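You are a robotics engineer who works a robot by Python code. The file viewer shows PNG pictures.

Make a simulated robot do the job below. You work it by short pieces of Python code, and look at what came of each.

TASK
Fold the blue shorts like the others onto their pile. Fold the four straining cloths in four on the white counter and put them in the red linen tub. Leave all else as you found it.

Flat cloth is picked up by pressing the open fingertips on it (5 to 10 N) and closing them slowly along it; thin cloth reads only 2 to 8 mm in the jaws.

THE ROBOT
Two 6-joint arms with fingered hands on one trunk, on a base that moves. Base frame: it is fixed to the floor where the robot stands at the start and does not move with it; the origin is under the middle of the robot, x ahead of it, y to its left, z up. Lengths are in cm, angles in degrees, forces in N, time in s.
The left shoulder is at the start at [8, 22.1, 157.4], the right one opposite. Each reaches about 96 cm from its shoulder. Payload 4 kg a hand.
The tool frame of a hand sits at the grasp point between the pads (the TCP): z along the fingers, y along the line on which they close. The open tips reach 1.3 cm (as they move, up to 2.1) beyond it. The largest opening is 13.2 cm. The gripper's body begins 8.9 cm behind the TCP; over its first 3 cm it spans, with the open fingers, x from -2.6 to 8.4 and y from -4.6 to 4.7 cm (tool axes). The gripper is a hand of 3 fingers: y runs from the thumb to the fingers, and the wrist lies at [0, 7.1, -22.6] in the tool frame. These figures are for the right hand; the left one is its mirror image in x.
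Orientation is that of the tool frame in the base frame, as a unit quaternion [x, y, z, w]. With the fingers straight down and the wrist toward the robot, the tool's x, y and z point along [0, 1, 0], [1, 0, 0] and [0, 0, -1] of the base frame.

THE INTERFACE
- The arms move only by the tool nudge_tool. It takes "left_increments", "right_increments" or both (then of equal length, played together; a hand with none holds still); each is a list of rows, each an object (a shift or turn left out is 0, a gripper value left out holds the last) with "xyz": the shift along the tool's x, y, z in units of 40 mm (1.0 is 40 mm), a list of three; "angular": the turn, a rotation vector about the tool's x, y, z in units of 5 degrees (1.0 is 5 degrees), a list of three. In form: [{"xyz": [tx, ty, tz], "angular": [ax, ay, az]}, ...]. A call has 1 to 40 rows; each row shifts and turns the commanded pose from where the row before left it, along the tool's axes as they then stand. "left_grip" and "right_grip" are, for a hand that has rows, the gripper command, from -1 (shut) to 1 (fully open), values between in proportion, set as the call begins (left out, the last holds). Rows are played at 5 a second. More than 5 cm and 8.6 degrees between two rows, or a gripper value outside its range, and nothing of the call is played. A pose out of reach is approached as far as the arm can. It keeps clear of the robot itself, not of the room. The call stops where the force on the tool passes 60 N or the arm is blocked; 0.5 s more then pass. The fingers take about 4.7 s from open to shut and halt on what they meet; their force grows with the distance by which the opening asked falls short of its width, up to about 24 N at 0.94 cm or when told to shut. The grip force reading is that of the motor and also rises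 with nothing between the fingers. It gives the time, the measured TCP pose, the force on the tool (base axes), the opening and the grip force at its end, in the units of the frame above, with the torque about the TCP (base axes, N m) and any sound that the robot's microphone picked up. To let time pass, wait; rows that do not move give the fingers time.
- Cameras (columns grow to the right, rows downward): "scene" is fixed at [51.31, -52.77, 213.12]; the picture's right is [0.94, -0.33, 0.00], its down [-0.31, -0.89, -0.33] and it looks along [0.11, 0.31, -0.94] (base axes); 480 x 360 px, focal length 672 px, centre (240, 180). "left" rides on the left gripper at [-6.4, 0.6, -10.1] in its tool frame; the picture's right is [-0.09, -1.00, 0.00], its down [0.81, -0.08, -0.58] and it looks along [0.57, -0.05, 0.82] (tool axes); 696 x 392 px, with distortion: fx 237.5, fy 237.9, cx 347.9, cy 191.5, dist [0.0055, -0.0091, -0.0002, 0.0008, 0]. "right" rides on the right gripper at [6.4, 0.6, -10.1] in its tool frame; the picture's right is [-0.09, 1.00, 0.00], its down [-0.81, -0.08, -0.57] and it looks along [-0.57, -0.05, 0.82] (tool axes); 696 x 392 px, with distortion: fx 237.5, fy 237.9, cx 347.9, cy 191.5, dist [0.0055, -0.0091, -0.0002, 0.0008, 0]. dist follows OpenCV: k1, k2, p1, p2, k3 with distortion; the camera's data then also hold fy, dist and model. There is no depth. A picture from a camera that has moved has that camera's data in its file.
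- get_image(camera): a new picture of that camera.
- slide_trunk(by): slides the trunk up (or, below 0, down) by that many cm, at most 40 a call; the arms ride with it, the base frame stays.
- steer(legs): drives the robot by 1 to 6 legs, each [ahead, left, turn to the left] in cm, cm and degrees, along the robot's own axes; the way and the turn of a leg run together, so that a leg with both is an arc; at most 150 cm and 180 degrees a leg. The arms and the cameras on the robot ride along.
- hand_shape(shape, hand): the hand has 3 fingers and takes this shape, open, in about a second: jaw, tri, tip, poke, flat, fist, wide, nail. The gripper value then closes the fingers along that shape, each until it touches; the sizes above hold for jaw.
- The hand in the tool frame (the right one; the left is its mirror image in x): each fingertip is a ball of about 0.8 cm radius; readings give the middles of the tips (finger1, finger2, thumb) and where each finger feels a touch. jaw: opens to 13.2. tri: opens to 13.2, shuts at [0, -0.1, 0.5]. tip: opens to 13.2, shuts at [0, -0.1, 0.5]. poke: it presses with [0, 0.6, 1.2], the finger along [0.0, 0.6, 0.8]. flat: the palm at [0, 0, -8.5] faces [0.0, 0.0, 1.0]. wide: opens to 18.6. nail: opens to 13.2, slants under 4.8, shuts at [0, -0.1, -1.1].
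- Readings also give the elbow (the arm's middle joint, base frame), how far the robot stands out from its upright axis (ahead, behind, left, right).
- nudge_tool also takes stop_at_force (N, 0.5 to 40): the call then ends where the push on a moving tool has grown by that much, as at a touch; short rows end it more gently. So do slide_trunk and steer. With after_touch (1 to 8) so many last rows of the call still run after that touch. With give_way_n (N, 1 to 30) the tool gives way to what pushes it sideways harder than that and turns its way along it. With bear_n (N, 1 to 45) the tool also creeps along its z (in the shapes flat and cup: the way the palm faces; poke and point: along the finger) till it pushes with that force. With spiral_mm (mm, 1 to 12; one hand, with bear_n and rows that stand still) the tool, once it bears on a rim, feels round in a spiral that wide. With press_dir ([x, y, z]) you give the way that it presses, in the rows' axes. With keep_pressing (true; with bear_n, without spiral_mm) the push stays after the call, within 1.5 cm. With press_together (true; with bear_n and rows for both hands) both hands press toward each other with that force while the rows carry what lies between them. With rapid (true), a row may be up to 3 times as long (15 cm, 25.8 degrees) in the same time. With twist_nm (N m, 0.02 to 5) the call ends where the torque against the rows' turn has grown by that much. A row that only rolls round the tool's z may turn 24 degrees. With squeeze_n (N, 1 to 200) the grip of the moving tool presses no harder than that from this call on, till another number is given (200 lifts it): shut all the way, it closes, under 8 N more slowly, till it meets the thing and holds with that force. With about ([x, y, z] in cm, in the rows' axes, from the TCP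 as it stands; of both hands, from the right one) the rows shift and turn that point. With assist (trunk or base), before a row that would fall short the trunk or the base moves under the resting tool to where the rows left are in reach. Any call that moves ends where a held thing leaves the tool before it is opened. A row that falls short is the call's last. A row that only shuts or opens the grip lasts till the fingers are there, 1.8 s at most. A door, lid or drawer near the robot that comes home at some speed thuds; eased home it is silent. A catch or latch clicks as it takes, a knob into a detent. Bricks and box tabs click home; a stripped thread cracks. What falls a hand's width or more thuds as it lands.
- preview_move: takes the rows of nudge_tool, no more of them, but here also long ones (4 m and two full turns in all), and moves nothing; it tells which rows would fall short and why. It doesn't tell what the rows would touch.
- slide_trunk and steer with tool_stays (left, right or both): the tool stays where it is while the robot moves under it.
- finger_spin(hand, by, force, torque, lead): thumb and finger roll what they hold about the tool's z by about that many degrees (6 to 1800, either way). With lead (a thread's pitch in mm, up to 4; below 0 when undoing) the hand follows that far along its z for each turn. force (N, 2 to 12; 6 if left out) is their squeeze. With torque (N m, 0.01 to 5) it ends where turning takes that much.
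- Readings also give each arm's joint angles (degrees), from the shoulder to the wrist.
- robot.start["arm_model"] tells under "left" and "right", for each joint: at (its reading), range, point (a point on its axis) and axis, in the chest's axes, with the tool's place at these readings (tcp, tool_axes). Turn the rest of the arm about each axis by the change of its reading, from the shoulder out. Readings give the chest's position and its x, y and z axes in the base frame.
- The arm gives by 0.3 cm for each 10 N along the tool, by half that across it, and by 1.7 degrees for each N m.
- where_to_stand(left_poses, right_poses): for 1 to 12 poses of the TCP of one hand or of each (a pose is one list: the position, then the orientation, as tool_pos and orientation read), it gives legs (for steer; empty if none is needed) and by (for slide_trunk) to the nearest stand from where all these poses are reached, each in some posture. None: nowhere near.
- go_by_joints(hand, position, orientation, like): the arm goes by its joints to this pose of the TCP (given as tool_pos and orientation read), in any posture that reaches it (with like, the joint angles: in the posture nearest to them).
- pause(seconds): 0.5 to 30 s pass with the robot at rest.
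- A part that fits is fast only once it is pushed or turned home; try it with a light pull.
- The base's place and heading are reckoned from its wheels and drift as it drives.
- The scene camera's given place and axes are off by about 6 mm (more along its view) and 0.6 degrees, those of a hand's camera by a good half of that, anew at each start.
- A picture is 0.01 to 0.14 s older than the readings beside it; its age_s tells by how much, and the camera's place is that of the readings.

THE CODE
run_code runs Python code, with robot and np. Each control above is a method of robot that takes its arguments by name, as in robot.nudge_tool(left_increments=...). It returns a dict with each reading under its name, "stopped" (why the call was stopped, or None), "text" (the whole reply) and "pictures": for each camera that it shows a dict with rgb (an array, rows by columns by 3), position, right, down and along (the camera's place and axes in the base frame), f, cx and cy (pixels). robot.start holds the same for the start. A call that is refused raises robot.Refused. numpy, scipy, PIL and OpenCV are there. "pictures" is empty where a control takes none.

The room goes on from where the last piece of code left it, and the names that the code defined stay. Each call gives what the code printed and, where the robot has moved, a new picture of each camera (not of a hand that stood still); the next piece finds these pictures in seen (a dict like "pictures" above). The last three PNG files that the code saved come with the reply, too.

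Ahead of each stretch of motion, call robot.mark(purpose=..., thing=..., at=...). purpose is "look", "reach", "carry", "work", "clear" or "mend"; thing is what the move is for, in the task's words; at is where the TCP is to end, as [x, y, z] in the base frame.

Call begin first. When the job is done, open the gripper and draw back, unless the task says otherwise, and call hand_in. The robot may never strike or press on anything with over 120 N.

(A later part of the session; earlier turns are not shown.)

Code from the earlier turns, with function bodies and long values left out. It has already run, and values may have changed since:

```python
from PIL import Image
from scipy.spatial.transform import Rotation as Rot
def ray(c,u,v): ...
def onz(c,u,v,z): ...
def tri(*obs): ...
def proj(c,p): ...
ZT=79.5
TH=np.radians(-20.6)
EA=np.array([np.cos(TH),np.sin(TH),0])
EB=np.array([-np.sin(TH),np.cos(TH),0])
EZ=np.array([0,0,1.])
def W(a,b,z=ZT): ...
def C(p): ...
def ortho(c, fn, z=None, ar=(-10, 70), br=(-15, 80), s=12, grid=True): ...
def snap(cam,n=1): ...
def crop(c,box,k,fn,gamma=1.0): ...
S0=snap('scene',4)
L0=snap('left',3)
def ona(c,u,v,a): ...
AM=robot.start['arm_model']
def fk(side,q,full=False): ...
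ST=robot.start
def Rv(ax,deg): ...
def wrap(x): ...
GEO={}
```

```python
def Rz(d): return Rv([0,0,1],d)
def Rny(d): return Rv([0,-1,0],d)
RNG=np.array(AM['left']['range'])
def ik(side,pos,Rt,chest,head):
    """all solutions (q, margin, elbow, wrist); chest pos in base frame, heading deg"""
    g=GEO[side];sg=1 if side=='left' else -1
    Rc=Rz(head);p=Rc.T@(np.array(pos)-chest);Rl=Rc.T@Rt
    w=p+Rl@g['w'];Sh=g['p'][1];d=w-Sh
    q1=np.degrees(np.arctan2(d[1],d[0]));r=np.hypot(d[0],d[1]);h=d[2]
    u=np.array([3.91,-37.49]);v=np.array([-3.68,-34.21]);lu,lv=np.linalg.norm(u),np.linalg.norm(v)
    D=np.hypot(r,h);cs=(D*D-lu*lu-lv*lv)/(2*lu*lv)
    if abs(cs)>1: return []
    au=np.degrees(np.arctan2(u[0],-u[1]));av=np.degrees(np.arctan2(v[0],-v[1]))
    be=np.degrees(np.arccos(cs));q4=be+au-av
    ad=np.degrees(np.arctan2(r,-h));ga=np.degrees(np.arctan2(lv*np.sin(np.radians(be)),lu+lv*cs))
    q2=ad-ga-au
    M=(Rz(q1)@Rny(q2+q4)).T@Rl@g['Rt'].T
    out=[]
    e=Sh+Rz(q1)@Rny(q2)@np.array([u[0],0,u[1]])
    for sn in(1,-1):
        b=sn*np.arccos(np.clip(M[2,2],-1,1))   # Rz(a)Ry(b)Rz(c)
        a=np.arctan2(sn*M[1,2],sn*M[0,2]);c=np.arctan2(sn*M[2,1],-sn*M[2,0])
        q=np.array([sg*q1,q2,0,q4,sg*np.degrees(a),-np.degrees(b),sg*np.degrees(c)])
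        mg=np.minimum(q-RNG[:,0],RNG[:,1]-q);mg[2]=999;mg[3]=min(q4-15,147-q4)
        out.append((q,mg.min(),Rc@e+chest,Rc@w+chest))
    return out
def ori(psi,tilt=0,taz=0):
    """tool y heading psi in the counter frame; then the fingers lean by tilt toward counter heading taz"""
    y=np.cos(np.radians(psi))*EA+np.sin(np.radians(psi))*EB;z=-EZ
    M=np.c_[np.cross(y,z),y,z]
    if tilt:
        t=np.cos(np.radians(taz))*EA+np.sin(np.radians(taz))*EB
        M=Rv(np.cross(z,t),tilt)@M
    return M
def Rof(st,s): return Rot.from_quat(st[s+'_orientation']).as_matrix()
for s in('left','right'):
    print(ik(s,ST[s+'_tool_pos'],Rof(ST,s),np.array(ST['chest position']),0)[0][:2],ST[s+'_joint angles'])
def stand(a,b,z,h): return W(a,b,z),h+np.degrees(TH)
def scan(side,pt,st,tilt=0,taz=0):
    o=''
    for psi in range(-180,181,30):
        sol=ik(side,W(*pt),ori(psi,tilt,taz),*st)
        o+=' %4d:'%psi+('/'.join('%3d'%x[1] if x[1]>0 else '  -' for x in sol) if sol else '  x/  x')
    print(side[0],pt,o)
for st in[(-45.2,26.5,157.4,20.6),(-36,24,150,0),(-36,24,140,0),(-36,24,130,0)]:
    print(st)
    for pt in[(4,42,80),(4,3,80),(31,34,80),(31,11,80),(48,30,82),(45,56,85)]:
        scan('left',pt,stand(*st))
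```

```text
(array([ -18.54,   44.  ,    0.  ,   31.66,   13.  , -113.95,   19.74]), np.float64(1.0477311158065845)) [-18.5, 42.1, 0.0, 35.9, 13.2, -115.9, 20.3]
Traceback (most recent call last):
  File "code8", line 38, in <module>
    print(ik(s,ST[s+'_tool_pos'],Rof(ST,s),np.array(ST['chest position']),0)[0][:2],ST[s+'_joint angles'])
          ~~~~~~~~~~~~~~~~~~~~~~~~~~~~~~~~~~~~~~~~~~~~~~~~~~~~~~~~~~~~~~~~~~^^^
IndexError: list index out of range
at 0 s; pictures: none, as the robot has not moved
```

```python
def stand(a,b,z,h): return W(a,b,z),h+np.degrees(TH)
def scan(side,pt,st,tilt=0,taz=0):
    o=''
    for psi in range(-180,181,30):
        sol=ik(side,W(*pt),ori(psi,tilt,taz),*st)
        o+=' %4d:'%psi+('/'.join('%3d'%x[1] if x[1]>0 else '  -' for x in sol) if sol else '  x/  x')
    print(side[0],pt,o)
for st in[(-45.2,26.5,157.4,20.6),(-36,24,150,0),(-36,24,140,0),(-36,24,130,0),(-36,24,120,0)]:
    print(st)
    for pt in[(4,42,80),(4,3,80),(31,34,80),(31,11,80),(48,30,82),(45,56,85)]:
        scan('left',pt,stand(*st))
# base outline
for uv in [(130,603),(190,625),(250,690),(300,900),(0,632)]:
    print([C(onz(S0,uv[0]/3,uv[1]/3,z)) for z in (20,30)],onz(S0,uv[0]/3,uv[1]/3,25))
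print(tri((S0,139/3,691/3),(L0,949/2,198/2)))
```

```text
(-45.2, 26.5, 157.4, 20.6)
l (4, 42, 80)  -180: 18/  3 -150: 15/ 15 -120:  x/  x  -90:  x/  x  -60:  x/  x  -30:  x/  x    0:  x/  x   30:  x/  x   60:  x/  x   90:  x/  x  120:  4/  4  150: 21/ 21  180: 18/  3
l (4, 3, 80)  -180:  x/  x -150:  x/  x -120:  x/  x  -90:  x/  x  -60:  x/  x  -30:  x/  x    0:  x/  x   30:  x/  x   60:  x/  x   90:  x/  x  120:  x/  x  150:  x/  x  180:  x/  x
l (31, 34, 80)  -180:  x/  x -150:  x/  x -120:  x/  x  -90:  x/  x  -60:  x/  x  -30:  x/  x    0:  x/  x   30:  x/  x   60:  x/  x   90:  x/  x  120:  x/  x  150:  x/  x  180:  x/  x
l (31, 11, 80)  -180:  x/  x -150:  x/  x -120:  x/  x  -90:  x/  x  -60:  x/  x  -30:  x/  x    0:  x/  x   30:  x/  x   60:  x/  x   90:  x/  x  120:  x/  x  150:  x/  x  180:  x/  x
l (48, 30, 82)  -180:  x/  x -150:  x/  x -120:  x/  x  -90:  x/  x  -60:  x/  x  -30:  x/  x    0:  x/  x   30:  x/  x   60:  x/  x   90:  x/  x  120:  x/  x  150:  x/  x  180:  x/  x
l (45, 56, 85)  -180:  x/  x -150:  x/  x -120:  x/  x  -90:  x/  x  -60:  x/  x  -30:  x/  x    0:  x/  x   30:  x/  x   60:  x/  x   90:  x/  x  120:  x/  x  150:  x/  x  180:  x/  x
(-36, 24, 150, 0)
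l (4, 42, 80)  -180:  6/  - -150: 51/ 19 -120: 39/ 24  -90: 20/ 20  -60:  6/  6  -30:  -/  -    0:  -/  -   30:  1/  1   60: 13/ 13   90: 29/ 24  120: 50/ 23  150: 33/  9  180:  6/  -
l (4, 3, 80)  -180: 30/ 26 -150:  9/  9 -120:  x/  x  -90:  x/  x  -60:  x/  x  -30:  x/  x    0:  x/  x   30:  x/  x   60: 23/ 23   90: 36/ 20  120:  5/  -  150: 34/ 10  180: 30/ 26
l (31, 34, 80)  -180:  7/  6 -150:  x/  x -120:  x/  x  -90:  x/  x  -60:  x/  x  -30:  x/  x    0:  x/  x   30:  x/  x   60:  x/  x   90:  x/  x  120:  x/  x  150:  3/  3  180:  7/  6
l (31, 11, 80)  -180:  x/  x -150:  x/  x -120:  x/  x  -90:  x/  x  -60:  x/  x  -30:  x/  x    0:  x/  x   30:  x/  x   60:  x/  x   90:  x/  x  120:  x/  x  150:  x/  x  180:  x/  x
l (48, 30, 82)  -180:  x/  x -150:  x/  x -120:  x/  x  -90:  x/  x  -60:  x/  x  -30:  x/  x    0:  x/  x   30:  x/  x   60:  x/  x   90:  x/  x  120:  x/  x  150:  x/  x  180:  x/  x
l (45, 56, 85)  -180:  x/  x -150:  x/  x -120:  x/  x  -90:  x/  x  -60:  x/  x  -30:  x/  x    0:  x/  x   30:  x/  x   60:  x/  x   90:  x/  x  120:  x/  x  150:  x/  x  180:  x/  x
(-36, 24, 140, 0)
l (4, 42, 80)  -180:  3/  - -150: 35/ 14 -120: 26/ 23  -90:  7/  7  -60:  -/  -  -30:  -/  -    0:  -/  -   30:  -/  -   60:  -/  -   90: 16/ 16  120: 36/ 20  150: 25/  4  180:  3/  -
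l (4, 3, 80)  -180: 43/ 19 -150: 26/ 24 -120: 12/ 12  -90:  5/  5  -60:  4/  -  -30:  3/  -    0:  8/  8   30: 19/ 19   60: 35/ 23   90: 40/ 13  120:  2/  -  150: 23/  3  180: 43/ 19
l (31, 34, 80)  -180:  9/  - -150: 39/ 17 -120: 25/ 25  -90:  x/  x  -60:  x/  x  -30:  x/  x    0:  x/  x   30:  x/  x   60:  x/  x   90: 21/ 21  120: 37/ 19  150: 19/  1  180:  9/  -
l (31, 11, 80)  -180:  x/  x -150:  x/  x -120:  x/  x  -90:  x/  x  -60:  x/  x  -30:  x/  x    0:  x/  x   30:  x/  x   60:  x/  x   90:  x/  x  120:  x/  x  150:  x/  x  180:  x/  x
l (48, 30, 82)  -180:  x/  x -150:  x/  x -120:  x/  x  -90:  x/  x  -60:  x/  x  -30:  x/  x    0:  x/  x   30:  x/  x   60:  x/  x   90:  x/  x  120:  x/  x  150:  x/  x  180:  x/  x
l (45, 56, 85)  -180:  x/  x -150:  x/  x -120:  x/  x  -90:  x/  x  -60:  x/  x  -30:  x/  x    0:  x/  x   30:  x/  x   60:  x/  x   90:  x/  x  120:  x/  x  150:  x/  x  180:  x/  x
(-36, 24, 130, 0)
l (4, 42, 80)  -180:  1/  - -150: 19/ 12 -120: 13/ 13  -90:  -/  -  -60:  -/  -  -30:  -/  -    0:  -/  -   30:  -/  -   60:  -/  -   90:  4/  4  120: 22/ 19  150: 18/  2  180:  1/  -
l (4, 3, 80)  -180: 30/ 17 -150: 14/ 14 -120:  -/  -  -90:  -/  -  -60:  -/  -  -30:  -/  -    0:  -/  -   30:  6/  6   60: 22/ 22   90: 32/ 10  120:  0/  -  150: 18/  1  180: 30/ 17
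l (31, 34, 80)  -180:  6/  - -150: 39/ 13 -120: 26/ 23  -90: 12/ 12  -60:  3/  3  -30:  x/  x    0:  x/  x   30:  3/  3   60:  9/  9   90: 22/ 22  120: 37/ 16  150: 14/  -  180:  6/  -
l (31, 11, 80)  -180: 31/  9 -150: 11/ 11 -120:  x/  x  -90:  x/  x  -60:  x/  x  -30:  x/  x    0:  x/  x   30:  x/  x   60:  x/  x   90: 13/ 13  120: 31/  8  150:  -/  -  180: 31/  9
l (48, 30, 82)  -180:  x/  x -150:  x/  x -120:  x/  x  -90:  x/  x  -60:  x/  x  -30:  x/  x    0:  x/  x   30:  x/  x   60:  x/  x   90:  x/  x  120:  x/  x  150:  x/  x  180:  x/  x
l (45, 56, 85)  -180:  3/  - -150: 14/  4 -120:  x/  x  -90:  x/  x  -60:  x/  x  -30:  x/  x    0:  x/  x   30:  x/  x   60:  x/  x   90:  x/  x  120:  x/  x  150:  x/  x  180:  3/  -
(-36, 24, 120, 0)
l (4, 42, 80)  -180:  -/  - -150:  8/  8 -120:  -/  -  -90:  -/  -  -60:  -/  -  -30:  -/  -    0:  -/  -   30:  -/  -   60:  -/  -   90:  -/  -  120:  7/  7  150:  6/  1  180:  -/  -
l (4, 3, 80)  -180: 17/ 17 -150:  3/  3 -120:  -/  -  -90:  -/  -  -60:  -/  -  -30:  -/  -    0:  -/  -   30:  -/  -   60: 11/ 11   90: 24/  9  120:  -/  -  150: 13/  0  180: 17/ 17
l (31, 34, 80)  -180:  3/  - -150: 28/ 11 -120: 15/ 15  -90:  0/  0  -60:  -/  -  -30:  -/  -    0:  -/  -   30:  -/  -   60:  -/  -   90: 11/ 11  120: 25/ 15  150: 10/  -  180:  3/  -
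l (31, 11, 80)  -180: 26/  6 -150: 31/ 20 -120:  7/  7  -90:  x/  x  -60:  x/  x  -30:  x/  x    0:  x/  x   30:  x/  x   60: 10/ 10   90: 31/ 20  120: 24/  5  150:  -/  -  180: 26/  6
l (48, 30, 82)  -180:  x/  x -150:  x/  x -120:  x/  x  -90:  x/  x  -60:  x/  x  -30:  x/  x    0:  x/  x   30:  x/  x   60:  x/  x   90:  x/  x  120:  x/  x  150:  x/  x  180:  x/  x
l (45, 56, 85)  -180:  0/  - -150: 18/  0 -120: 15/ 15  -90:  x/  x  -60:  x/  x  -30:  x/  x    0:  x/  x   30:  x/  x   60:  x/  x   90:  x/  x  120:  x/  x  150: 26/ 10  180:  0/  -
[array([-39.03,  54.7 ,  20.  ]), array([-35.9 ,  51.61,  30.  ])] [16.63 22.24 25.  ]
[array([-32.76,  52.51,  20.  ]), array([-29.96,  49.54,  30.  ])] [21.6 18.1 25. ]
[array([-26.11,  45.93,  20.  ]), array([-23.65,  43.3 ,  30.  ])] [25.4   9.82 25.  ]
[array([-19.34,  25.35,  20.  ]), array([-17.23,  23.79,  30.  ])] [ 24.53 -11.27  25.  ]
[array([-51.66,  51.41,  20.  ]), array([-47.88,  48.5 ,  30.  ])] [ 3.99 23.57 25.  ]
(array([15.66, 12.6 , 26.65]), [0.11, 0.11])
at 0 s; pictures: none, as the robot has not moved
```

```python
from scipy.spatial.transform import Slerp
from scipy.interpolate import PchipInterpolator
def segd(p,q,r,s):
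    t=np.linspace(0,1,9)[:,None];A=p+(q-p)*t;B=r+(s-r)*t
    return np.min(np.linalg.norm(A[:,None]-B[None],axis=2))
def caps(side,pos,Rt,sol,chest,head,op=4):
    q,mg,e,w=sol;sh=Rz(head)@GEO[side]['p'][1]+chest;sx=1 if side=='right' else -1
    T=lambda *v:pos+Rt@np.array(v,float)
    return [(sh,e,6),(e,w,5),(w,T(0,0,-12),5),(T(0,0,-11),T(sx*6.6,.6,-10.3),2.4),(T(0,3.3,-9),T(0,op/2+.9,.5),2.2),(T(0,-3.3,-9),T(0,-op/2-.9,.5),1.4)]
def gap(c1,c2): return min(segd(a,b,c,d)-r1-r2 for a,b,r1 in c1 for c,d,r2 in c2)
def ev(poses,st,br=0):
    """poses: list of {side:(pos,R)} -> min joint margin, min arm gap"""
    m=99;g=99
    for ps in poses:
        cc=[]
        for s,(p,Rt) in ps.items():
            so=ik(s,p,Rt,*st)
            if not so: return -99,-99
            m=min(m,so[br][1]);cc.append(caps(s,p,Rt,so[br],*st))
        if len(cc)==2:g=min(g,gap(*cc))
    return round(float(m),1),round(float(g),1)
def f1(pl,pr,t0,t1):
    return [dict(left=(W(5.5,40.5,81),ori(pl,t0,-90)),right=(W(30,32.5,81),ori(pr,t0,-90))),
            dict(left=(W(5.5,22.5,96),ori(pl,(t0+t1)/2,90)),right=(W(30,22.5,89),ori(pr,(t0+t1)/2,90))),
            dict(left=(W(5.5,4,82),ori(pl,t1,90)),right=(W(30,12,82),ori(pr,t1,90)))]
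res=[]
for pl,pr in[(90,-90),(-90,-90),(90,90),(-90,90)]:
  best=[]
  for b in(5,10,15,20,25):
    for z in(130,135,140,145):
        for h in(0,10,20.6,30,40):
            m,g=ev(f1(pl,pr,0,35),stand(-31,b,z,h));best.append((min(m,3*g),m,g,b,z,h))
  best.sort(reverse=True);print(pl,pr,best[:5])
```

```text
90 -90 [(-9.3, -3.5, -3.1, 5, 140, 20.6), (-11.2, -11.2, -2.8, 5, 135, 20.6), (-12.299999999999999, -9.9, -4.1, 5, 135, 30), (-12.5, -12.5, -2.0, 5, 135, 10), (-12.899999999999999, 4.7, -4.3, 5, 145, 30)]
-90 -90 [(-20.700000000000003, -10.9, -6.9, 5, 140, 20.6), (-22.6, -22.6, -6.7, 5, 135, 10), (-23.4, -17.5, -7.8, 5, 135, 20.6), (-24.599999999999998, -16.7, -8.2, 10, 130, 30), (-24.599999999999998, -21.6, -8.2, 10, 130, 20.6)]
90 90 [(-14.100000000000001, -11.2, -4.7, 20, 130, 10), (-14.399999999999999, -9.6, -4.8, 25, 130, 10), (-15.299999999999999, -9.7, -5.1, 25, 130, 0), (-16.200000000000003, -13.1, -5.4, 20, 130, 20.6), (-16.5, -3.2, -5.5, 25, 135, 10)]
-90 90 [(-25.799999999999997, -17.5, -8.6, 5, 130, 40), (-25.799999999999997, -25.6, -8.6, 15, 130, 10), (-27.900000000000002, -21.6, -9.3, 10, 130, 20.6), (-29.400000000000002, -16.7, -9.8, 10, 130, 30), (-29.400000000000002, -17.7, -9.8, 5, 130, 30)]
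at 0 s; pictures: none, as the robot has not moved
```

```python
def detail(poses,st,br=0):
    for ps in poses:
        cc=[];o=''
        for s,(p,Rt) in ps.items():
            so=ik(s,p,Rt,*st)
            if not so: o+=s+' out of reach ';continue
            o+=' %s q=%s m=%.0f'%(s[0],np.round(so[br][0]).astype(int)[[0,1,3,4,5,6]],so[br][1]);cc.append(caps(s,p,Rt,so[br],*st))
        if len(cc)==2:
            G=np.array([[segd(a,b,c,d)-r1-r2 for c,d,r2 in cc[1]] for a,b,r1 in cc[0]]);o+=' gap %.1f %s'%(G.min(),np.unravel_index(G.argmin(),G.shape))
        print(o)
detail(f1(90,-90,0,35),stand(-31,5,140,20.6))
detail(f1(90,-90,0,0),stand(-31,5,140,20.6))
for pl,pr,t1 in[(90,-90,0),(90,-90,20),(120,-120,0),(120,-120,20),(135,-135,30),(90,-120,20),(120,-90,20)]:
  best=[]
  for b in(-10,-5,0,5,10,15):
    for z in(130,135,140):
        for h in(10,20.6,30,40,50):
            m,g=ev(f1(pl,pr,0,t1),stand(-31,b,z,h));best.append((round(min(m,3*g),1),m,g,b,z,h))
  best.sort(reverse=True);print(pl,pr,t1,best[:4])
```

```text
l q=[   6    6   91   38 -113   73] m=2 r q=[-19  40  38  37 -56 115] m=23 gap 12.5 (np.int64(3), np.int64(2))
 l q=[ -30    6  119   26 -119  113] m=-4 r q=[ -5  21  79  52 -74 112] m=41 gap 9.4 (np.int64(2), np.int64(1))
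 l q=[-61  17  78   4 -92 131] m=23 r q=[ 13  15  67  76 -81  84] m=34 gap -3.1 (np.int64(2), np.int64(1))
 l q=[   6    6   91   38 -113   73] m=2 r q=[-19  40  38  37 -56 115] m=23 gap 12.5 (np.int64(3), np.int64(2))
 l q=[ -19    4  119   46 -116  112] m=-1 r q=[-11  26  76  34 -80 122] m=35 gap 8.9 (np.int64(2), np.int64(1))
 l q=[-46   5  94  36 -81 115] m=34 r q=[  0  18  77  38 -80 109] m=35 gap 2.7 (np.int64(2), np.int64(1))
90 -90 0 [(3.3, 3.3, 1.8, 10, 140, 10), (2.1, 3.8, 0.7, 10, 140, 20.6), (0.7, 0.7, 0.4, 5, 140, 40), (-0.0, -0.0, 1.6, 5, 140, 30)]
90 -90 20 [(-2.4, -2.4, -0.1, 5, 140, 20.6), (-3.6, -1.6, -1.2, 5, 140, 30), (-3.7, -3.7, -0.2, 0, 140, 40), (-3.9, 0.7, -1.3, 10, 140, 10)]
120 -120 0 [(9.9, 11.5, 3.3, 0, 140, 20.6), (8.9, 8.9, 4.2, -5, 140, 30), (7.8, 11.8, 2.6, 0, 140, 30), (7.6, 7.6, 3.4, -5, 140, 40)]
120 -120 20 [(7.5, 9.1, 2.5, -5, 140, 30), (5.4, 5.4, 3.4, -10, 140, 40), (4.4, 4.4, 2.3, -10, 140, 50), (4.2, 7.6, 1.4, -5, 140, 40)]
135 -135 30 [(-3.2, -3.2, 0.0, -5, 140, 30), (-3.3, -2.6, -1.1, -5, 140, 40), (-4.5, -3.3, -1.5, 0, 140, 20.6), (-4.9, -4.9, -1.2, -5, 135, 40)]
90 -120 20 [(-3.3, -2.4, -1.1, 5, 140, 20.6), (-3.7, -3.7, -1.0, 0, 140, 40), (-4.7, -4.7, -0.2, -5, 140, 50), (-4.9, -4.9, 0.1, 0, 140, 30)]
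120 -90 20 [(10.0, 10.0, 3.4, -10, 140, 50), (7.5, 10.4, 2.5, -5, 140, 40), (3.9, 11.8, 1.3, 0, 140, 30), (3.7, 3.7, 2.5, -10, 135, 50)]
at 0 s; pictures: none, as the robot has not moved
```

```python
best=[]
for pl,pr in[(120,-120),(125,-110),(130,-120),(115,-105),(125,-130)]:
  for a in(-32,-34):
   for b in(-4,0,4):
    for z in(137,141,145):
        for h in(20.6,30):
            m,g=ev(f1(pl,pr,0,20),stand(a,b,z,h));best.append((round(min(m,4*g),1),m,g,pl,pr,a,b,z,h))
best.sort(reverse=True)
for x in best[:8]:print(x)
print([x for x in best if x[-1]==20.6][:5])
CUR=dict(robot.start)
def upd(r):
    CUR.update({k:v for k,v in r.items() if k!='pictures'});return r
def pose(s): return np.array(CUR[s+'_tool_pos'],float),Rof(CUR,s)
def cst(): return np.array(CUR['chest position'],float),CUR['robot x, y, heading'][2]
def psi_of(Rt): return np.degrees(np.arctan2(Rt[:,1]@EB,Rt[:,1]@EA))
def rep(r=None):
    if r is not None and r.get('stopped'): print('STOPPED:',r['stopped'])
    for s in('left','right'):
        p,Rt=pose(s)
        print(s[0],'C',C(p),'psi %.0f'%psi_of(Rt),'z',np.array([Rt[:,2]@EA,Rt[:,2]@EB,Rt[2,2]]),'F',CUR[s+'_ft_force'],'w',CUR[s+'_grip_width'],'gf',CUR[s+'_gripper_force'],'q',CUR[s+'_joint angles'])
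    print('t',CUR['t'],'chest',C(CUR['chest position']),'head %.1f'%(CUR['robot x, y, heading'][2]-np.degrees(TH)))
def dense(wps,n=400):
    """wps: {side:[(pos,R),...]} equal counts, incl. start -> smooth paths on a common parameter"""
    k=len(next(iter(wps.values())));seg=np.zeros(k-1)
    for s,w in wps.items():
        for i in range(k-1):
            seg[i]=max(seg[i],np.linalg.norm(w[i+1][0]-w[i][0])/3.,np.degrees(Rot.from_matrix(w[i][1].T@w[i+1][1]).magnitude())/6.,1e-3)
    u=np.r_[0,np.cumsum(seg)];out={}
    for s,w in wps.items():
        out[s]=(PchipInterpolator(u,np.array([x[0] for x in w])) if k>2 else (lambda t,w=w,u=u:w[0][0]+np.outer(t/u[-1],w[1][0]-w[0][0])),Slerp(u,Rot.from_matrix([x[1] for x in w])))
    return u,out
def plan(step=3.,ang=7.,ease=True,start=None,**wps):
    full={s:[(start or {}).get(s) or pose(s)]+list(w) for s,w in wps.items()}
    u,f=dense(full);uu=np.linspace(0,u[-1],300);cost=np.zeros(299)
    for s,(fp,fr) in f.items():
        Pp=fp(uu);Rr=fr(uu)
        cost=np.maximum(cost,np.maximum(np.linalg.norm(np.diff(Pp,axis=0),axis=1)/step,np.degrees((Rr[:-1].inv()*Rr[1:]).magnitude())/ang))
    cc=np.r_[0,np.cumsum(cost+1e-9)];T=cc[-1]
    n=max(1,int(np.ceil(T+(1.3 if ease and T>1 else 0))))
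    v=np.ones(n)
    if ease and n>=4: v[0]=v[-1]=.5;v[1]=v[-2]=.85
    elif ease and n==3: v[0]=v[-1]=.7
    ui=np.clip(np.interp(np.cumsum(v)/v.sum()*T,cc,uu),0,u[-1])
    return {s:[full[s][0]]+list(zip(fp(ui),fr(ui).as_matrix())) for s,(fp,fr) in f.items()}
def rows_of(path):
    return [dict(xyz=[float(x) for x in R0.T@(p1-p0)/4],angular=[float(x) for x in np.degrees(Rot.from_matrix(R0.T@R1).as_rotvec())/5]) for (p0,R0),(p1,R1) in zip(path[:-1],path[1:])]
def check(pl,st=None,verbose=True):
    st=st or cst();n=len(next(iter(pl.values())));qs={s:np.array(CUR[s+'_joint angles'],float) for s in('left','right')}
    mm={s:(999,0) for s in pl};jump={s:0 for s in pl};g=(99,0);bad=[]
    for i in range(n):
        cc=[]
        for s in('left','right'):
            p,Rt=pl[s][i] if s in pl else pose(s)
            so=ik(s,p,Rt,*st)
            if not so:
                if s in pl: bad.append((s[0],i))
                continue
            x=min(so,key=lambda x:np.abs(x[0]-qs[s]).sum())
            if s in pl and i>0:
                jump[s]=max(jump[s],np.abs(x[0]-qs[s]).max())
                if x[1]<mm[s][0]: mm[s]=(round(float(x[1]),1),i)
            qs[s]=x[0];cc.append(caps(s,p,Rt,x,*st))
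        if len(cc)==2:
            gg=gap(*cc)
            if gg<g[0]:g=(round(float(gg),1),i)
    if verbose: print('rows',n-1,'margin',mm,'jump',{k:round(float(v)) for k,v in jump.items()},'gap',g,'unreach',bad,'qend',{s:np.round(qs[s]).astype(int).tolist() for s in pl})
    return min(v[0] for v in mm.values()),g[0],bad
def preview(pl):
    r=robot.preview_move(**{s+'_increments':rows_of(p)[:40] for s,p in pl.items()});print(r['text'][:900]);return r
PIC={}
def run(pl,hold=0,**kw):
    rr={s:rows_of(p)+[dict(xyz=[0,0,0])]*hold for s,p in pl.items()};n=len(next(iter(rr.values())))
    k=int(np.ceil(n/40));m=int(np.ceil(n/k))
    for j in range(k):
        r=upd(robot.nudge_tool(**{s+'_increments':x[j*m:(j+1)*m] for s,x in rr.items()},**kw))
        PIC.update(r.get('pictures') or {})
        if r.get('stopped'): break
    rep(r);return r
def G(w): return float(np.clip(w/13.2*2-1,-1,1))
def mark(purpose,thing,at): robot.mark(purpose=purpose,thing=thing,at=[round(float(x),1) for x in at])
rep()
```

```text
(7.2, 8.3, 1.8, 125, -110, -32, -4, 137, 30)
(6.4, 9.2, 1.6, 125, -110, -34, -4, 137, 30)
(5.7, 5.7, 2.0, 120, -120, -32, -4, 141, 30)
(5.7, 5.7, 1.9, 130, -120, -32, -4, 141, 30)
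(5.6, 5.7, 1.4, 120, -120, -32, -4, 137, 30)
(5.2, 9.4, 1.3, 130, -120, -32, -4, 137, 30)
(4.8, 6.7, 1.2, 120, -120, -34, -4, 137, 30)
(4.0, 11.7, 1.0, 130, -120, -34, -4, 137, 30)
[(3.9, 3.9, 1.2, 115, -105, -32, 0, 137, 20.6), (3.6, 9.0, 0.9, 125, -110, -32, 0, 137, 20.6), (2.0, 6.5, 0.5, 120, -120, -32, 0, 137, 20.6), (1.2, 11.5, 0.3, 130, -120, -32, 0, 137, 20.6), (1.2, 5.1, 0.3, 120, -120, -34, 0, 137, 20.6)]
l C [ 8.89 49.65 98.58] psi 21 z [-0. -0. -1.] F [0.0, 0.0, 0.0] w 13.18 gf 0.1 q [-18.5, 42.1, 0.0, 35.9, 13.2, -115.9, 20.3]
r C [17.7  -3.16 87.79] psi 21 z [-0. -0. -1.] F [0.0, 0.0, 0.0] w 13.18 gf 0.1 q [30.3, 40.5, 0.0, 18.7, -19.1, -94.7, -25.7]
t 0.0 chest [-44.65  26.47 157.4 ] head 20.6
at 0 s; pictures: none, as the robot has not moved
```

```python
best=[]
for pl,pr in[(120,-120),(120,-100),(100,-100),(135,-110),(135,-90)]:
  for a,b in[(-32,-4),(-31,-9),(-29,-14),(-26,-19),(-22,-24),(-17,-28),(-10,-31)]:
    for z in(130,135,140):
        for h in(20.6,30,40,50,60):
            m,g=ev(f1(pl,pr,0,20),stand(a,b,z,h));best.append((round(min(m,3*g),1),m,g,pl,pr,a,b,z,h))
best.sort(reverse=True)
for x in best[:14]:print(x)
```

```text
(15.6, 15.6, 5.5, 135, -90, -29, -14, 140, 50)
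(14.4, 15.6, 4.8, 135, -110, -29, -14, 140, 50)
(11.7, 11.8, 3.9, 135, -90, -29, -14, 140, 60)
(10.2, 16.8, 3.4, 135, -110, -31, -9, 140, 40)
(9.6, 11.8, 3.2, 135, -110, -29, -14, 140, 60)
(9.5, 9.5, 3.4, 135, -90, -31, -9, 135, 40)
(9.3, 11.1, 3.1, 135, -90, -29, -14, 135, 60)
(8.9, 8.9, 4.6, 135, -90, -29, -14, 135, 50)
(8.9, 8.9, 4.0, 135, -110, -29, -14, 135, 50)
(8.6, 8.6, 3.9, 120, -100, -31, -9, 140, 40)
(8.1, 18.4, 2.7, 135, -90, -31, -9, 140, 50)
(8.1, 9.5, 2.7, 135, -110, -31, -9, 135, 40)
(8.0, 8.0, 6.1, 135, -90, -26, -19, 135, 60)
(7.5, 11.1, 2.5, 135, -110, -29, -14, 135, 60)
at 0 s; pictures: none, as the robot has not moved
```

```python
def leg_to(a,b,h):
    x,y,hd=CUR['robot x, y, heading'];d=Rz(hd).T@(W(a,b,0)-np.array([x,y,0]));th=np.radians(wrap(h+np.degrees(TH)-hd))
    if abs(th)<1e-3: v=d[:2]
    else:
        M=np.array([[np.sin(th),-(1-np.cos(th))],[1-np.cos(th),np.sin(th)]])/th;v=np.linalg.solve(M,d[:2])
    return [float(v[0]),float(v[1]),float(np.degrees(th))]
detail(f1(130,-105,0,20),stand(-30.5,-11,139,43))
lg=leg_to(-30.8,-11.3,43);print(lg)
mark('reach','blue shorts',W(5.3,40.9,81))
r=upd(robot.steer(legs=[lg]));rep(r);print(r['text'])
```

```text
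l q=[ -2  26  64  40 -91  89] m=24 r q=[ -8  43  35  23 -43 144] m=20 gap 15.8 (np.int64(2), np.int64(2))
 l q=[ -25   14  109   29 -103  121] m=12 r q=[  2  21  83  30 -63 144] m=28 gap 11.5 (np.int64(2), np.int64(1))
 l q=[-55   6  95   7 -74 138] m=34 r q=[ 16   7  86  51 -60 121] m=51 gap 4.1 (np.int64(2), np.int64(1))
[-7.605355181942956, -40.08630706194536, 22.400000000000006]
l C [10.55 30.75 98.59] psi 42 z [-0. -0. -1.] F [-0.2, -0.2, 0.2] w 13.18 gf 0.0 q [-18.5, 42.2, 0.0, 35.9, 13.2, -115.9, 20.3]
r C [ 38.18 -15.1   87.84] psi 42 z [-0. -0. -1.] F [0.1, -0.2, 0.0] w 13.18 gf 0.0 q [30.3, 40.6, 0.0, 18.5, -19.0, -94.7, -25.7]
t 3.7 chest [-30.71 -10.47 157.4 ] head 42.2
t: 3.7
left_tool_pos: [53.69, -15.63, 98.59]
left_orientation: [0.561, 0.828, -0.001, -0.001]
left_ft_force: [-0.2, -0.2, 0.2]
left_moment: [0.02, -0.05, -0.01]
left_grip_width: 13.18
left_gripper_force: 0.0
left_shape: jaw
left_fingertips: [[-1.28, 7.38, 0.54], [1.2, 7.42, 0.49], [0.02, -7.49, 0.43]]
left_joint angles: [-18.5, 42.2, 0.0, 35.9, 13.2, -115.9, 20.3]
left_elbow: [27.3, -14.8, 132.2]
right_tool_pos: [63.42, -68.27, 87.84]
right_orientation: [0.562, 0.827, -0.001, -0.001]
right_ft_force: [0.1, -0.2, 0.0]
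right_moment: [0.04, 0.02, -0.02]
right_grip_width: 13.18
right_gripper_force: 0.0
right_shape: jaw
right_fingertips: [[1.21, 7.37, 0.51], [-1.26, 7.4, 0.56], [0.05, -7.54, 0.42]]
right_joint angles: [30.3, 40.6, 0.0, 18.5, -19.0, -94.7, -25.7]
right_elbow: [42.6, -61.5, 131.4]
trunk travel left (down, up): [-82.7, 1.3]
robot x, y, heading: [0.1, -39.85, 21.6]
stands out: [72.0, 29.0, 31.0, 55.0]
chest position: [0.57, -39.7, 157.4]
chest axes: [[0.93, 0.3676, -0.0034], [-0.3676, 0.93, 0.0008], [0.0035, 0.0005, 1.0]]
at 4 s; pictures: scene, right, left
```

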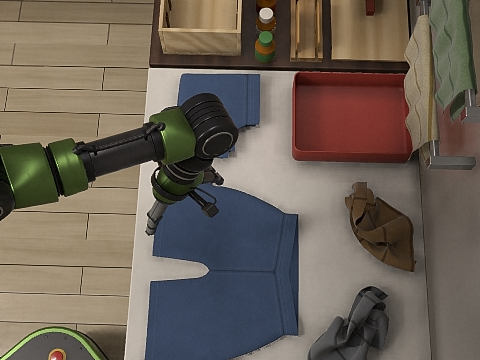

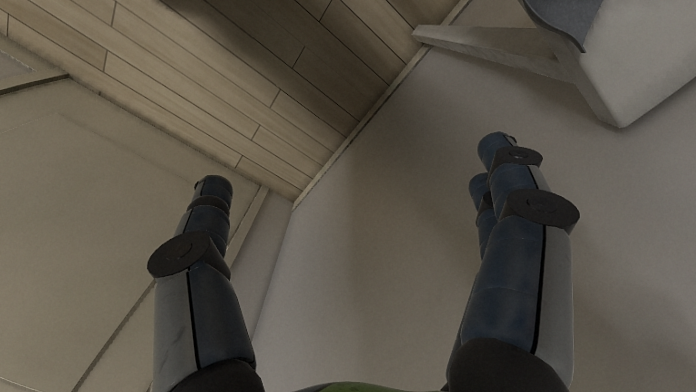

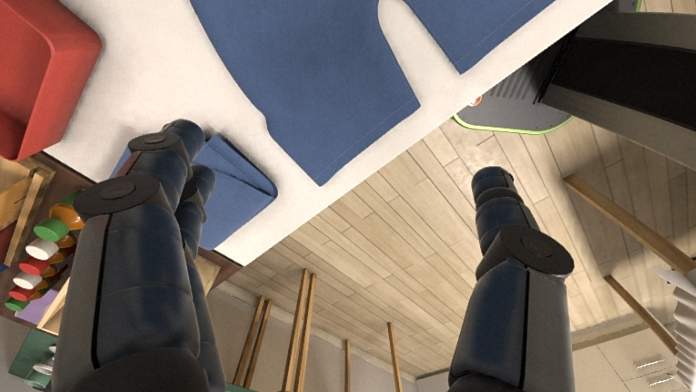

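```python
S1=seen['scene'];L1=seen['left'];R1=seen['right']
ortho(L1,'l.png',z=79.7,ar=(-10,50),br=(10,75),s=14)
for n,(u,v) in dict(hemL=(321,185),hemin=(420,103),hemin2=(461,73),corner=(243,266)).items(): print(n,C(onz(L1,u,v,79.7)))
print(C(tri((L1,321,185),(L0,847/2,106/2))[0]),tri((L1,321,185),(L0,847/2,106/2))[1])
for n,(u,v) in dict(hemL=(475,521),hemin=(459,767),hemin2=(451,844),waistL=(894,643),waistR=(894,1005),crotch=(628,811)).items(): print('S',n,C(onz(S0,u/3-.33,v/3-.33,79.7)))
print(C(onz(R1,620,127,79.5)))
```

```text
hemL [ 3.78 42.28 79.7 ]
hemin [ 3.94 25.26 79.7 ]
hemin2 [ 3.62 20.17 79.7 ]
corner [ 0.98 66.68 79.7 ]
[ 3.41 42.62 79.06] [0.11, 0.11]
S hemL [ 3.14 42.87 79.7 ]
S hemin [ 3.11 25.22 79.7 ]
S hemin2 [ 2.91 19.99 79.7 ]
S waistL [32.54 34.51 79.7 ]
S waistR [32.32 10.05 79.7 ]
S crotch [14.62 22.45 79.7 ]
[55.75 -2.15 79.5 ]
at 4 s; pictures: l.png
```

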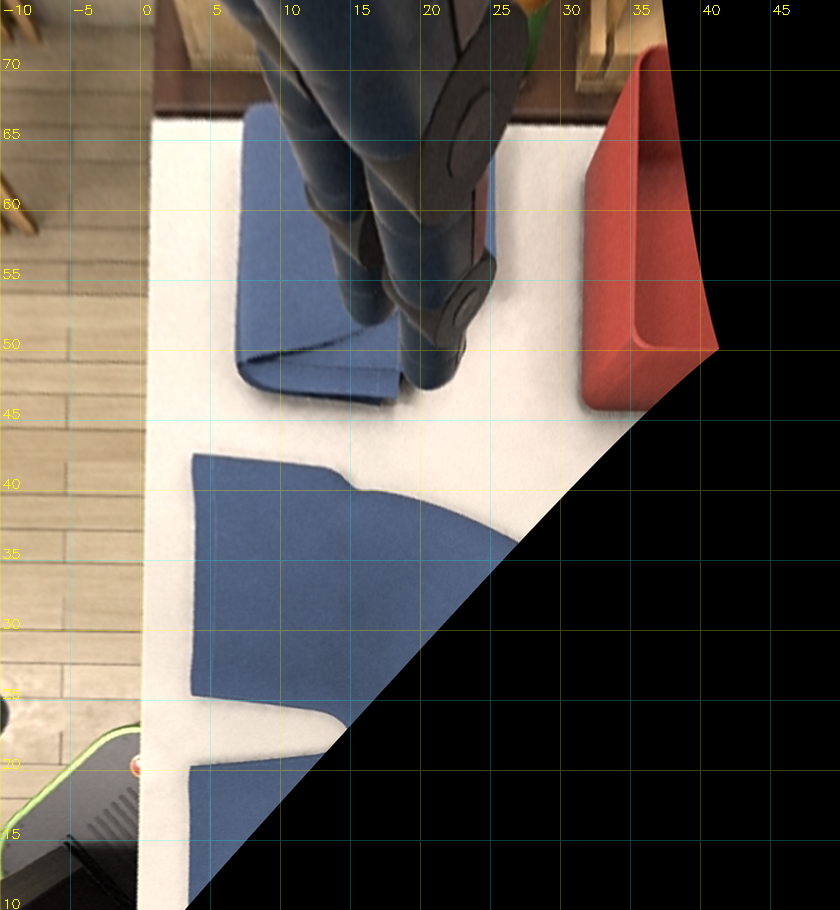

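```python
GL=(5.9,40.7);GR=(30.7,32.6)
pl=plan(step=3.5,ang=8,left=[(W(9,36,100),ori(85,8,40)),(W(*GL,105),ori(130))],right=[(W(36,-2,96),ori(-35,8,40)),(W(*GR,105),ori(-105))])
check(pl);preview(pl);
```

```text
rows 22 margin {'left': (1.0, 1), 'right': (2.5, 2)} jump {'left': 4, 'right': 10} gap (16.1, 22) unreach [('r', 0), ('r', 1)] qend {'left': [-2, 26, 0, 74, 41, -98, 96], 'right': [-8, 41, 0, 49, 20, -53, 149]}
every row is in reach
left fingertips at the last pose, as now bent (base frame): [[51.3, 2.7, 104.6], [49.0, 1.9, 104.6], [55.1, -11.8, 104.7]]
right fingertips at the last pose, as now bent (base frame): [[69.6, -27.6, 104.7], [67.7, -26.2, 104.7], [77.3, -14.8, 104.8]]
at 4 s; pictures: scene
```

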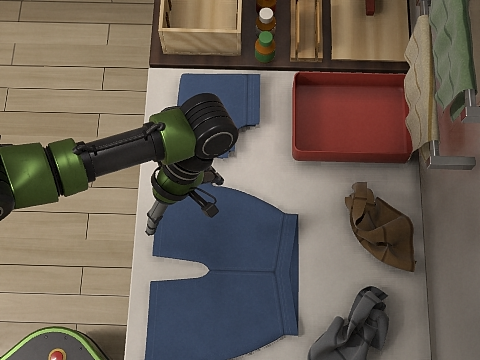

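```python
mark('reach','blue shorts',W(*GL,87))
r=run(pl,left_grip=G(3.4),right_grip=G(3.4))
print(r['left_fingertips'],r['right_fingertips'])
PA=dict(r['pictures'])
r=upd(robot.slide_trunk(by=-18));rep(r);print(r['left_fingertips'],r['right_fingertips'])
Image.fromarray(PA['left']['rgb']).save('a.png');Image.fromarray(PA['right']['rgb']).save('b.png')
```

```text
l C [  5.64  40.59 105.17] psi 130 z [ 0. -0. -1.] F [-0.3, -0.1, -0.2] w 3.43 gf 0.0 q [-1.8, 25.2, 0.0, 75.9, 40.8, -98.8, 96.6]
r C [ 30.42  32.53 105.17] psi -105 z [ 0.  0. -1.] F [0.4, -0.1, 0.3] w 3.31 gf 0.1 q [-8.4, 39.3, 0.0, 52.3, 18.9, -55.5, 149.7]
t 9.4 chest [-30.81 -10.35 157.4 ] head 42.2
[[-1.24, 2.47, 0.43], [1.18, 2.49, 0.49], [0.0, -2.58, 0.42]] [[1.22, 2.48, 0.53], [-1.23, 2.48, 0.62], [0.01, -2.51, 0.44]]
l C [ 5.71 40.62 87.23] psi 130 z [ 0. -0. -1.] F [-0.1, -0.1, 0.0] w 3.43 gf 0.0 q [-1.8, 25.4, 0.0, 75.6, 40.8, -98.7, 96.6]
r C [30.38 32.52 87.27] psi -105 z [-0.  0. -1.] F [0.3, 0.3, 0.0] w 3.31 gf 0.0 q [-8.4, 39.3, 0.0, 52.4, 18.9, -55.6, 149.8]
t 12.2 chest [-30.86 -10.39 139.42] head 42.2
[[-1.24, 2.47, 0.43], [1.18, 2.49, 0.49], [0.0, -2.58, 0.42]] [[1.22, 2.48, 0.53], [-1.23, 2.48, 0.62], [0.01, -2.51, 0.44]]
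Traceback (most recent call last):
  File "code17", line 7, in <module>
    Image.fromarray(PA['left']['rgb']).save('a.png');Image.fromarray(PA['right']['rgb']).save('b.png')
                    ~~^^^^^^^^
KeyError: 'left'
at 12 s; pictures: scene, right, left
```

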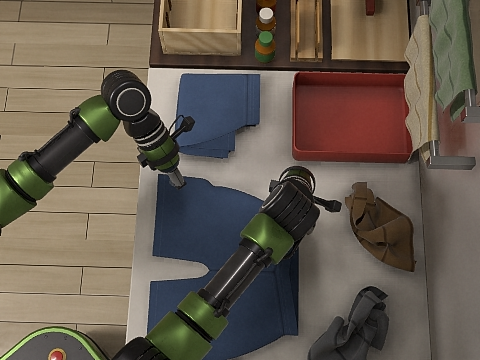

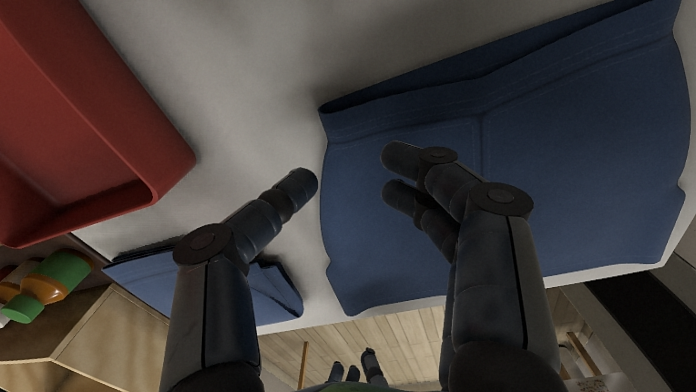

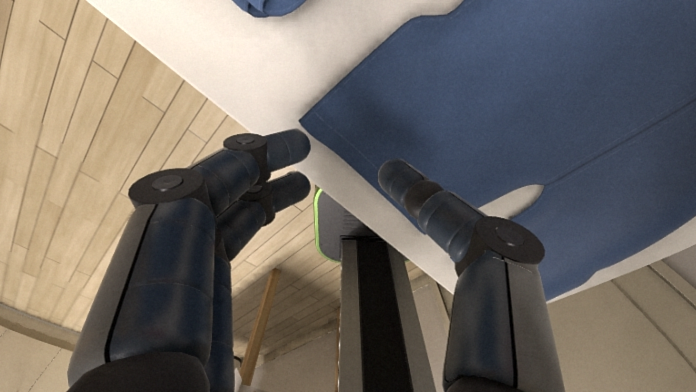

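```python
L2=seen['left'];R2=seen['right'];S2=seen['scene']
p,e=tri((L2,300,120),(L1,321,185),(R2,348,315));print('hemL',C(p),e)
p,e=tri((L2,300,120),(L1,321,185));print('hemL',C(p),e)
p,e=tri((L2,544,186),(L1,382,-3));print('crotch',C(p),e)
for z in(78.5,79,79.5): print(z,C(onz(L2,300,120,z)),C(onz(R2,319,108,z)),C(onz(R2,348,315,z)))
ortho(L2,'l.png',z=79.,ar=(-5,30),br=(20,55),s=20);ortho(R2,'r.png',z=79.,ar=(0,45),br=(0,55),s=18)
crop(R2,(280,0,696,200),3,'a.png',0.6)
```

```text
hemL [ 3.12 43.06 78.52] [0.43, 0.2, 0.43]
hemL [ 2.92 43.4  77.65] [0.03, 0.03]
crotch [14.72 22.4  77.99] [0.07, 0.07]
78.5 [ 3.21 43.48 78.5 ] [32.33 34.32 78.5 ] [ 2.56 42.86 78.5 ]
79 [ 3.4  43.53 79.  ] [32.44 34.22 79.  ] [ 3.46 42.53 79.  ]
79.5 [ 3.59 43.58 79.5 ] [32.55 34.11 79.5 ] [ 4.36 42.19 79.5 ]
at 12 s; pictures: l.png, r.png, a.png
```

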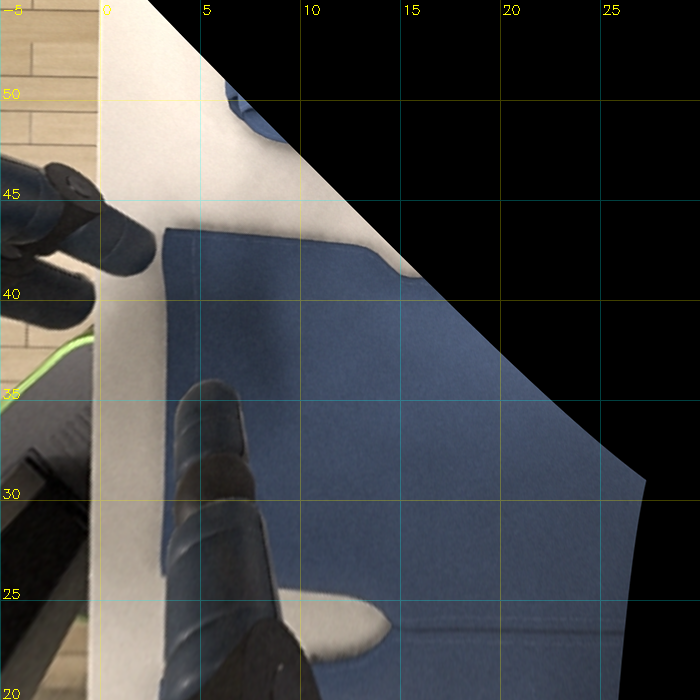

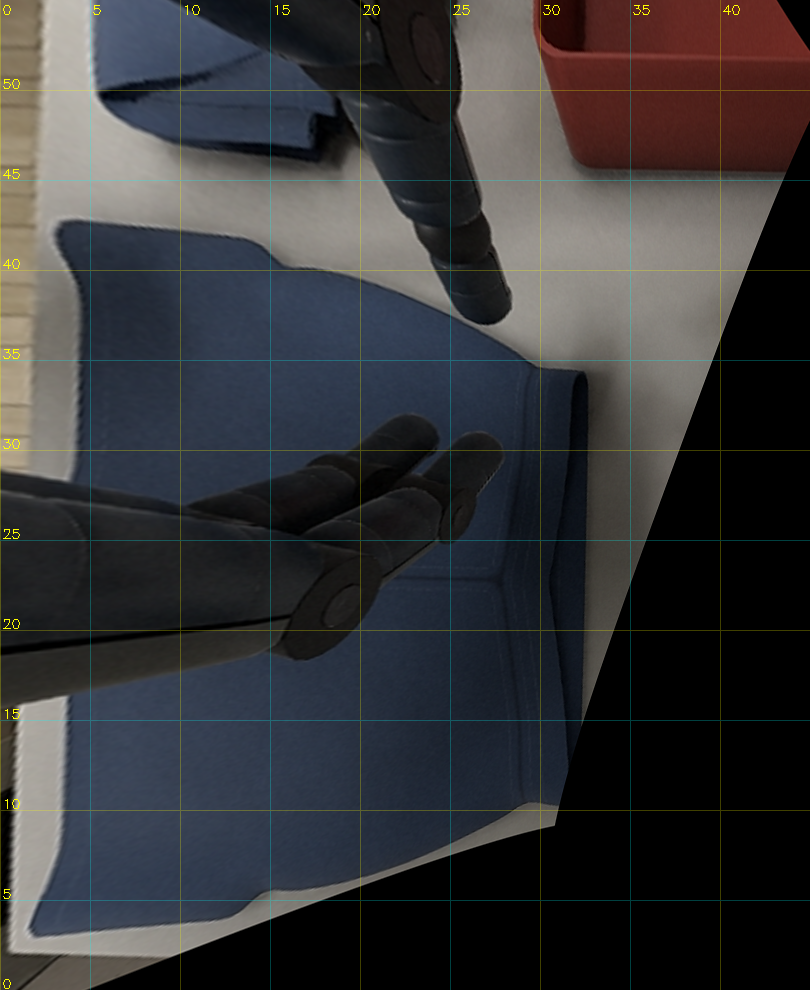

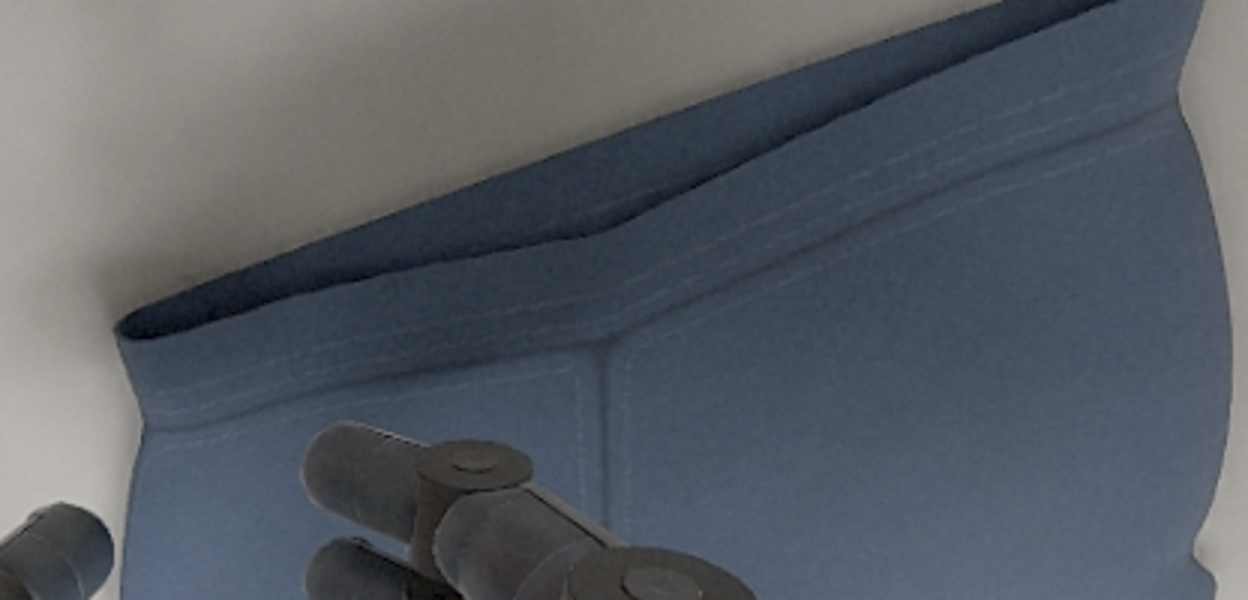

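```python
Z=[dict(xyz=[0,0,0])]
mark('reach','blue shorts',W(5.5,41,79.6))
pl=plan(step=2,left=[(W(5.5,41.0,81.3),ori(130))],right=[(W(29.9,32.4,81.3),ori(-105))])
r=run(pl,stop_at_force=5)
r=upd(robot.nudge_tool(left_increments=Z*8,right_increments=Z*8,bear_n=6));rep(r);print(r['text'])
```

```text
l C [ 5.44 41.05 81.2 ] psi 130 z [-0.  0. -1.] F [-0.6, -0.4, 0.2] w 3.43 gf 0.1 q [-1.4, 25.3, 0.0, 65.7, 39.8, -90.9, 90.1]
r C [29.99 32.4  81.17] psi -105 z [ 0.  0. -1.] F [0.5, -0.1, 0.2] w 3.31 gf 0.1 q [-8.7, 41.6, 0.0, 37.9, 21.9, -44.0, 145.2]
t 15.5 chest [-30.85 -10.38 139.42] head 42.2
l C [ 5.44 41.04 79.6 ] psi 130 z [-0.  0. -1.] F [0.5, 0.5, 3.8] w 3.43 gf 0.1 q [-1.4, 25.9, 0.0, 62.1, 39.8, -88.5, 88.0]
r C [30.   32.43 79.64] psi -105 z [ 0. -0. -1.] F [-0.5, 0.0, 5.4] w 3.35 gf 0.1 q [-8.7, 44.3, 0.0, 30.0, 24.1, -39.2, 142.2]
t 17.4 chest [-30.98 -10.47 139.44] head 42.2
t: 17.4
left_tool_pos: [52.53, -4.2, 79.6]
left_orientation: [-0.17, 0.985, 0.002, 0.001]
left_ft_force: [0.5, 0.5, 3.8]
left_mean force: [-0.16, -0.07, 0.48]
left_moment: [0.02, -0.02, 0.02]
left_grip_width: 3.43
left_gripper_force: 0.1
left_shape: jaw
left_fingertips: [[-1.24, 2.47, 0.43], [1.18, 2.49, 0.49], [0.0, -2.58, 0.42]]
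left_joint angles: [-1.4, 25.9, 0.0, 62.1, 39.8, -88.5, 88.0]
left_elbow: [17.9, -9.5, 107.39]
right_tool_pos: [72.49, -20.9, 79.64]
right_orientation: [0.951, -0.309, 0.0, 0.001]
right_ft_force: [-0.5, 0.0, 5.4]
right_mean force: [0.4, -0.07, 1.01]
right_moment: [-0.14, 0.12, -0.04]
right_grip_width: 3.35
right_gripper_force: 0.1
right_shape: jaw
right_fingertips: [[1.29, 2.5, 0.5], [-1.2, 2.48, 0.56], [0.01, -2.51, 0.44]]
right_joint angles: [-8.7, 44.3, 0.0, 30.0, 24.1, -39.2, 142.2]
right_elbow: [40.6, -42.8, 115.3]
left joints allow a turn about the tool's z of: [270.0, -70.0]
right joints allow a turn about the tool's z of: [10.0, -10.0]
trunk travel left (down, up): [-64.7, 19.3]
robot x, y, heading: [0.1, -39.84, 21.6]
stands out: [80.0, 29.0, 30.0, 30.0]
chest position: [0.32, -39.6, 139.44]
chest axes: [[0.93, 0.3675, -0.0023], [-0.3676, 0.93, -0.0003], [0.0021, 0.0011, 1.0]]
at 17 s; pictures: scene, right, left
```

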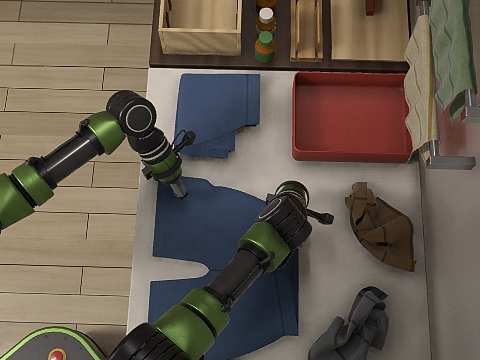

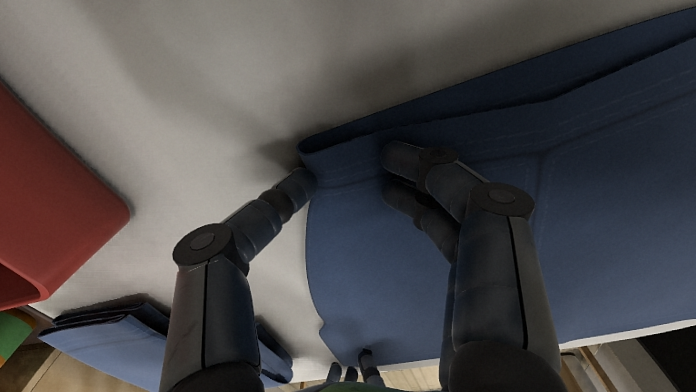

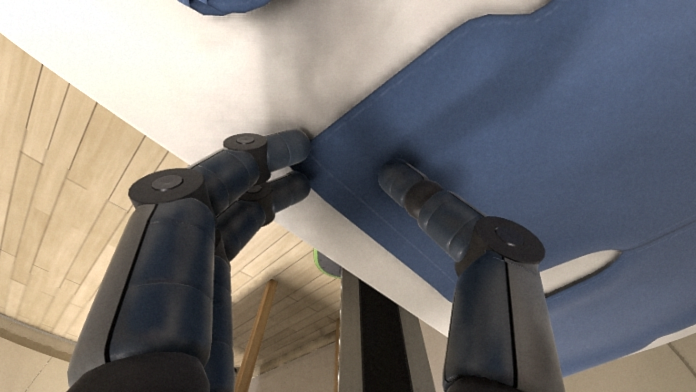

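```python
ZT=78.2
mark('work','blue shorts',pose('left')[0])
r=upd(robot.nudge_tool(left_increments=Z*9,right_increments=Z*9,bear_n=7,left_grip=-1,right_grip=-1));rep(r);print(r['text'][:1500])
```

```text
l C [ 5.54 40.99 79.43] psi 130 z [ 0.01  0.   -1.  ] F [0.2, -2.3, 6.5] w 0.7 gf 24.1 q [-1.4, 26.1, 0.0, 61.3, 40.2, -88.1, 87.6]
r C [29.97 32.49 79.64] psi -105 z [ 0.  0. -1.] F [-2.3, 0.6, 6.7] w 0.0 gf 24.0 q [-8.7, 44.8, 0.0, 29.1, 24.5, -38.9, 141.8]
t 22.0 chest [-31.   -10.54 139.43] head 42.2
t: 22.0
left_tool_pos: [52.61, -4.28, 79.43]
left_orientation: [-0.17, 0.985, -0.001, 0.003]
left_ft_force: [0.2, -2.3, 6.5]
left_mean force: [0.69, -2.06, 7.07]
left_moment: [-0.07, -0.12, 0.03]
left_grip_width: 0.7
left_gripper_force: 24.1
left_shape: jaw
left_fingertips: [[-1.21, -0.14, 0.47], [1.2, -0.03, 0.27], [-0.07, -1.69, 0.24]]
left_joint angles: [-1.4, 26.1, 0.0, 61.3, 40.2, -88.1, 87.6]
left_elbow: [18.0, -9.4, 107.4]
right_tool_pos: [72.49, -20.83, 79.64]
right_orientation: [0.951, -0.308, 0.0, 0.0]
right_ft_force: [-2.3, 0.6, 6.7]
right_mean force: [-2.21, 0.6, 6.96]
right_moment: [-0.09, 0.05, -0.03]
right_grip_width: 0.0
right_gripper_force: 24.0
right_shape: jaw
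right_fingertips: [[1.24, 1.09, 0.48], [-1.21, 0.99, 0.57], [-0.01, -0.82, 0.44]]
right_joint angles: [-8.7, 44.8, 0.0, 29.1, 24.5, -38.9, 141.8]
right_elbow: [40.7, -42.7, 115.5]
left joints allow a turn about the tool's z of: [270.0, -70.0]
right joints allow a turn about the tool's z of: [10.0, -10.0]
trunk travel left (down, up): [-64.7, 19.3]
robot x, y, heading: [0.1, -39.84, 21.6]
stands out: [79.0, 29.0, 29.0, 30.0]
chest position: [0.27, -39.66, 139.43]
chest axes: [[0.93, 0.3675, -0.0018], [-0.3675, 0.93, 0.0], [0.0017, 0.0007, 1.0]]
at 22 s; pictures: scene, right, left
```

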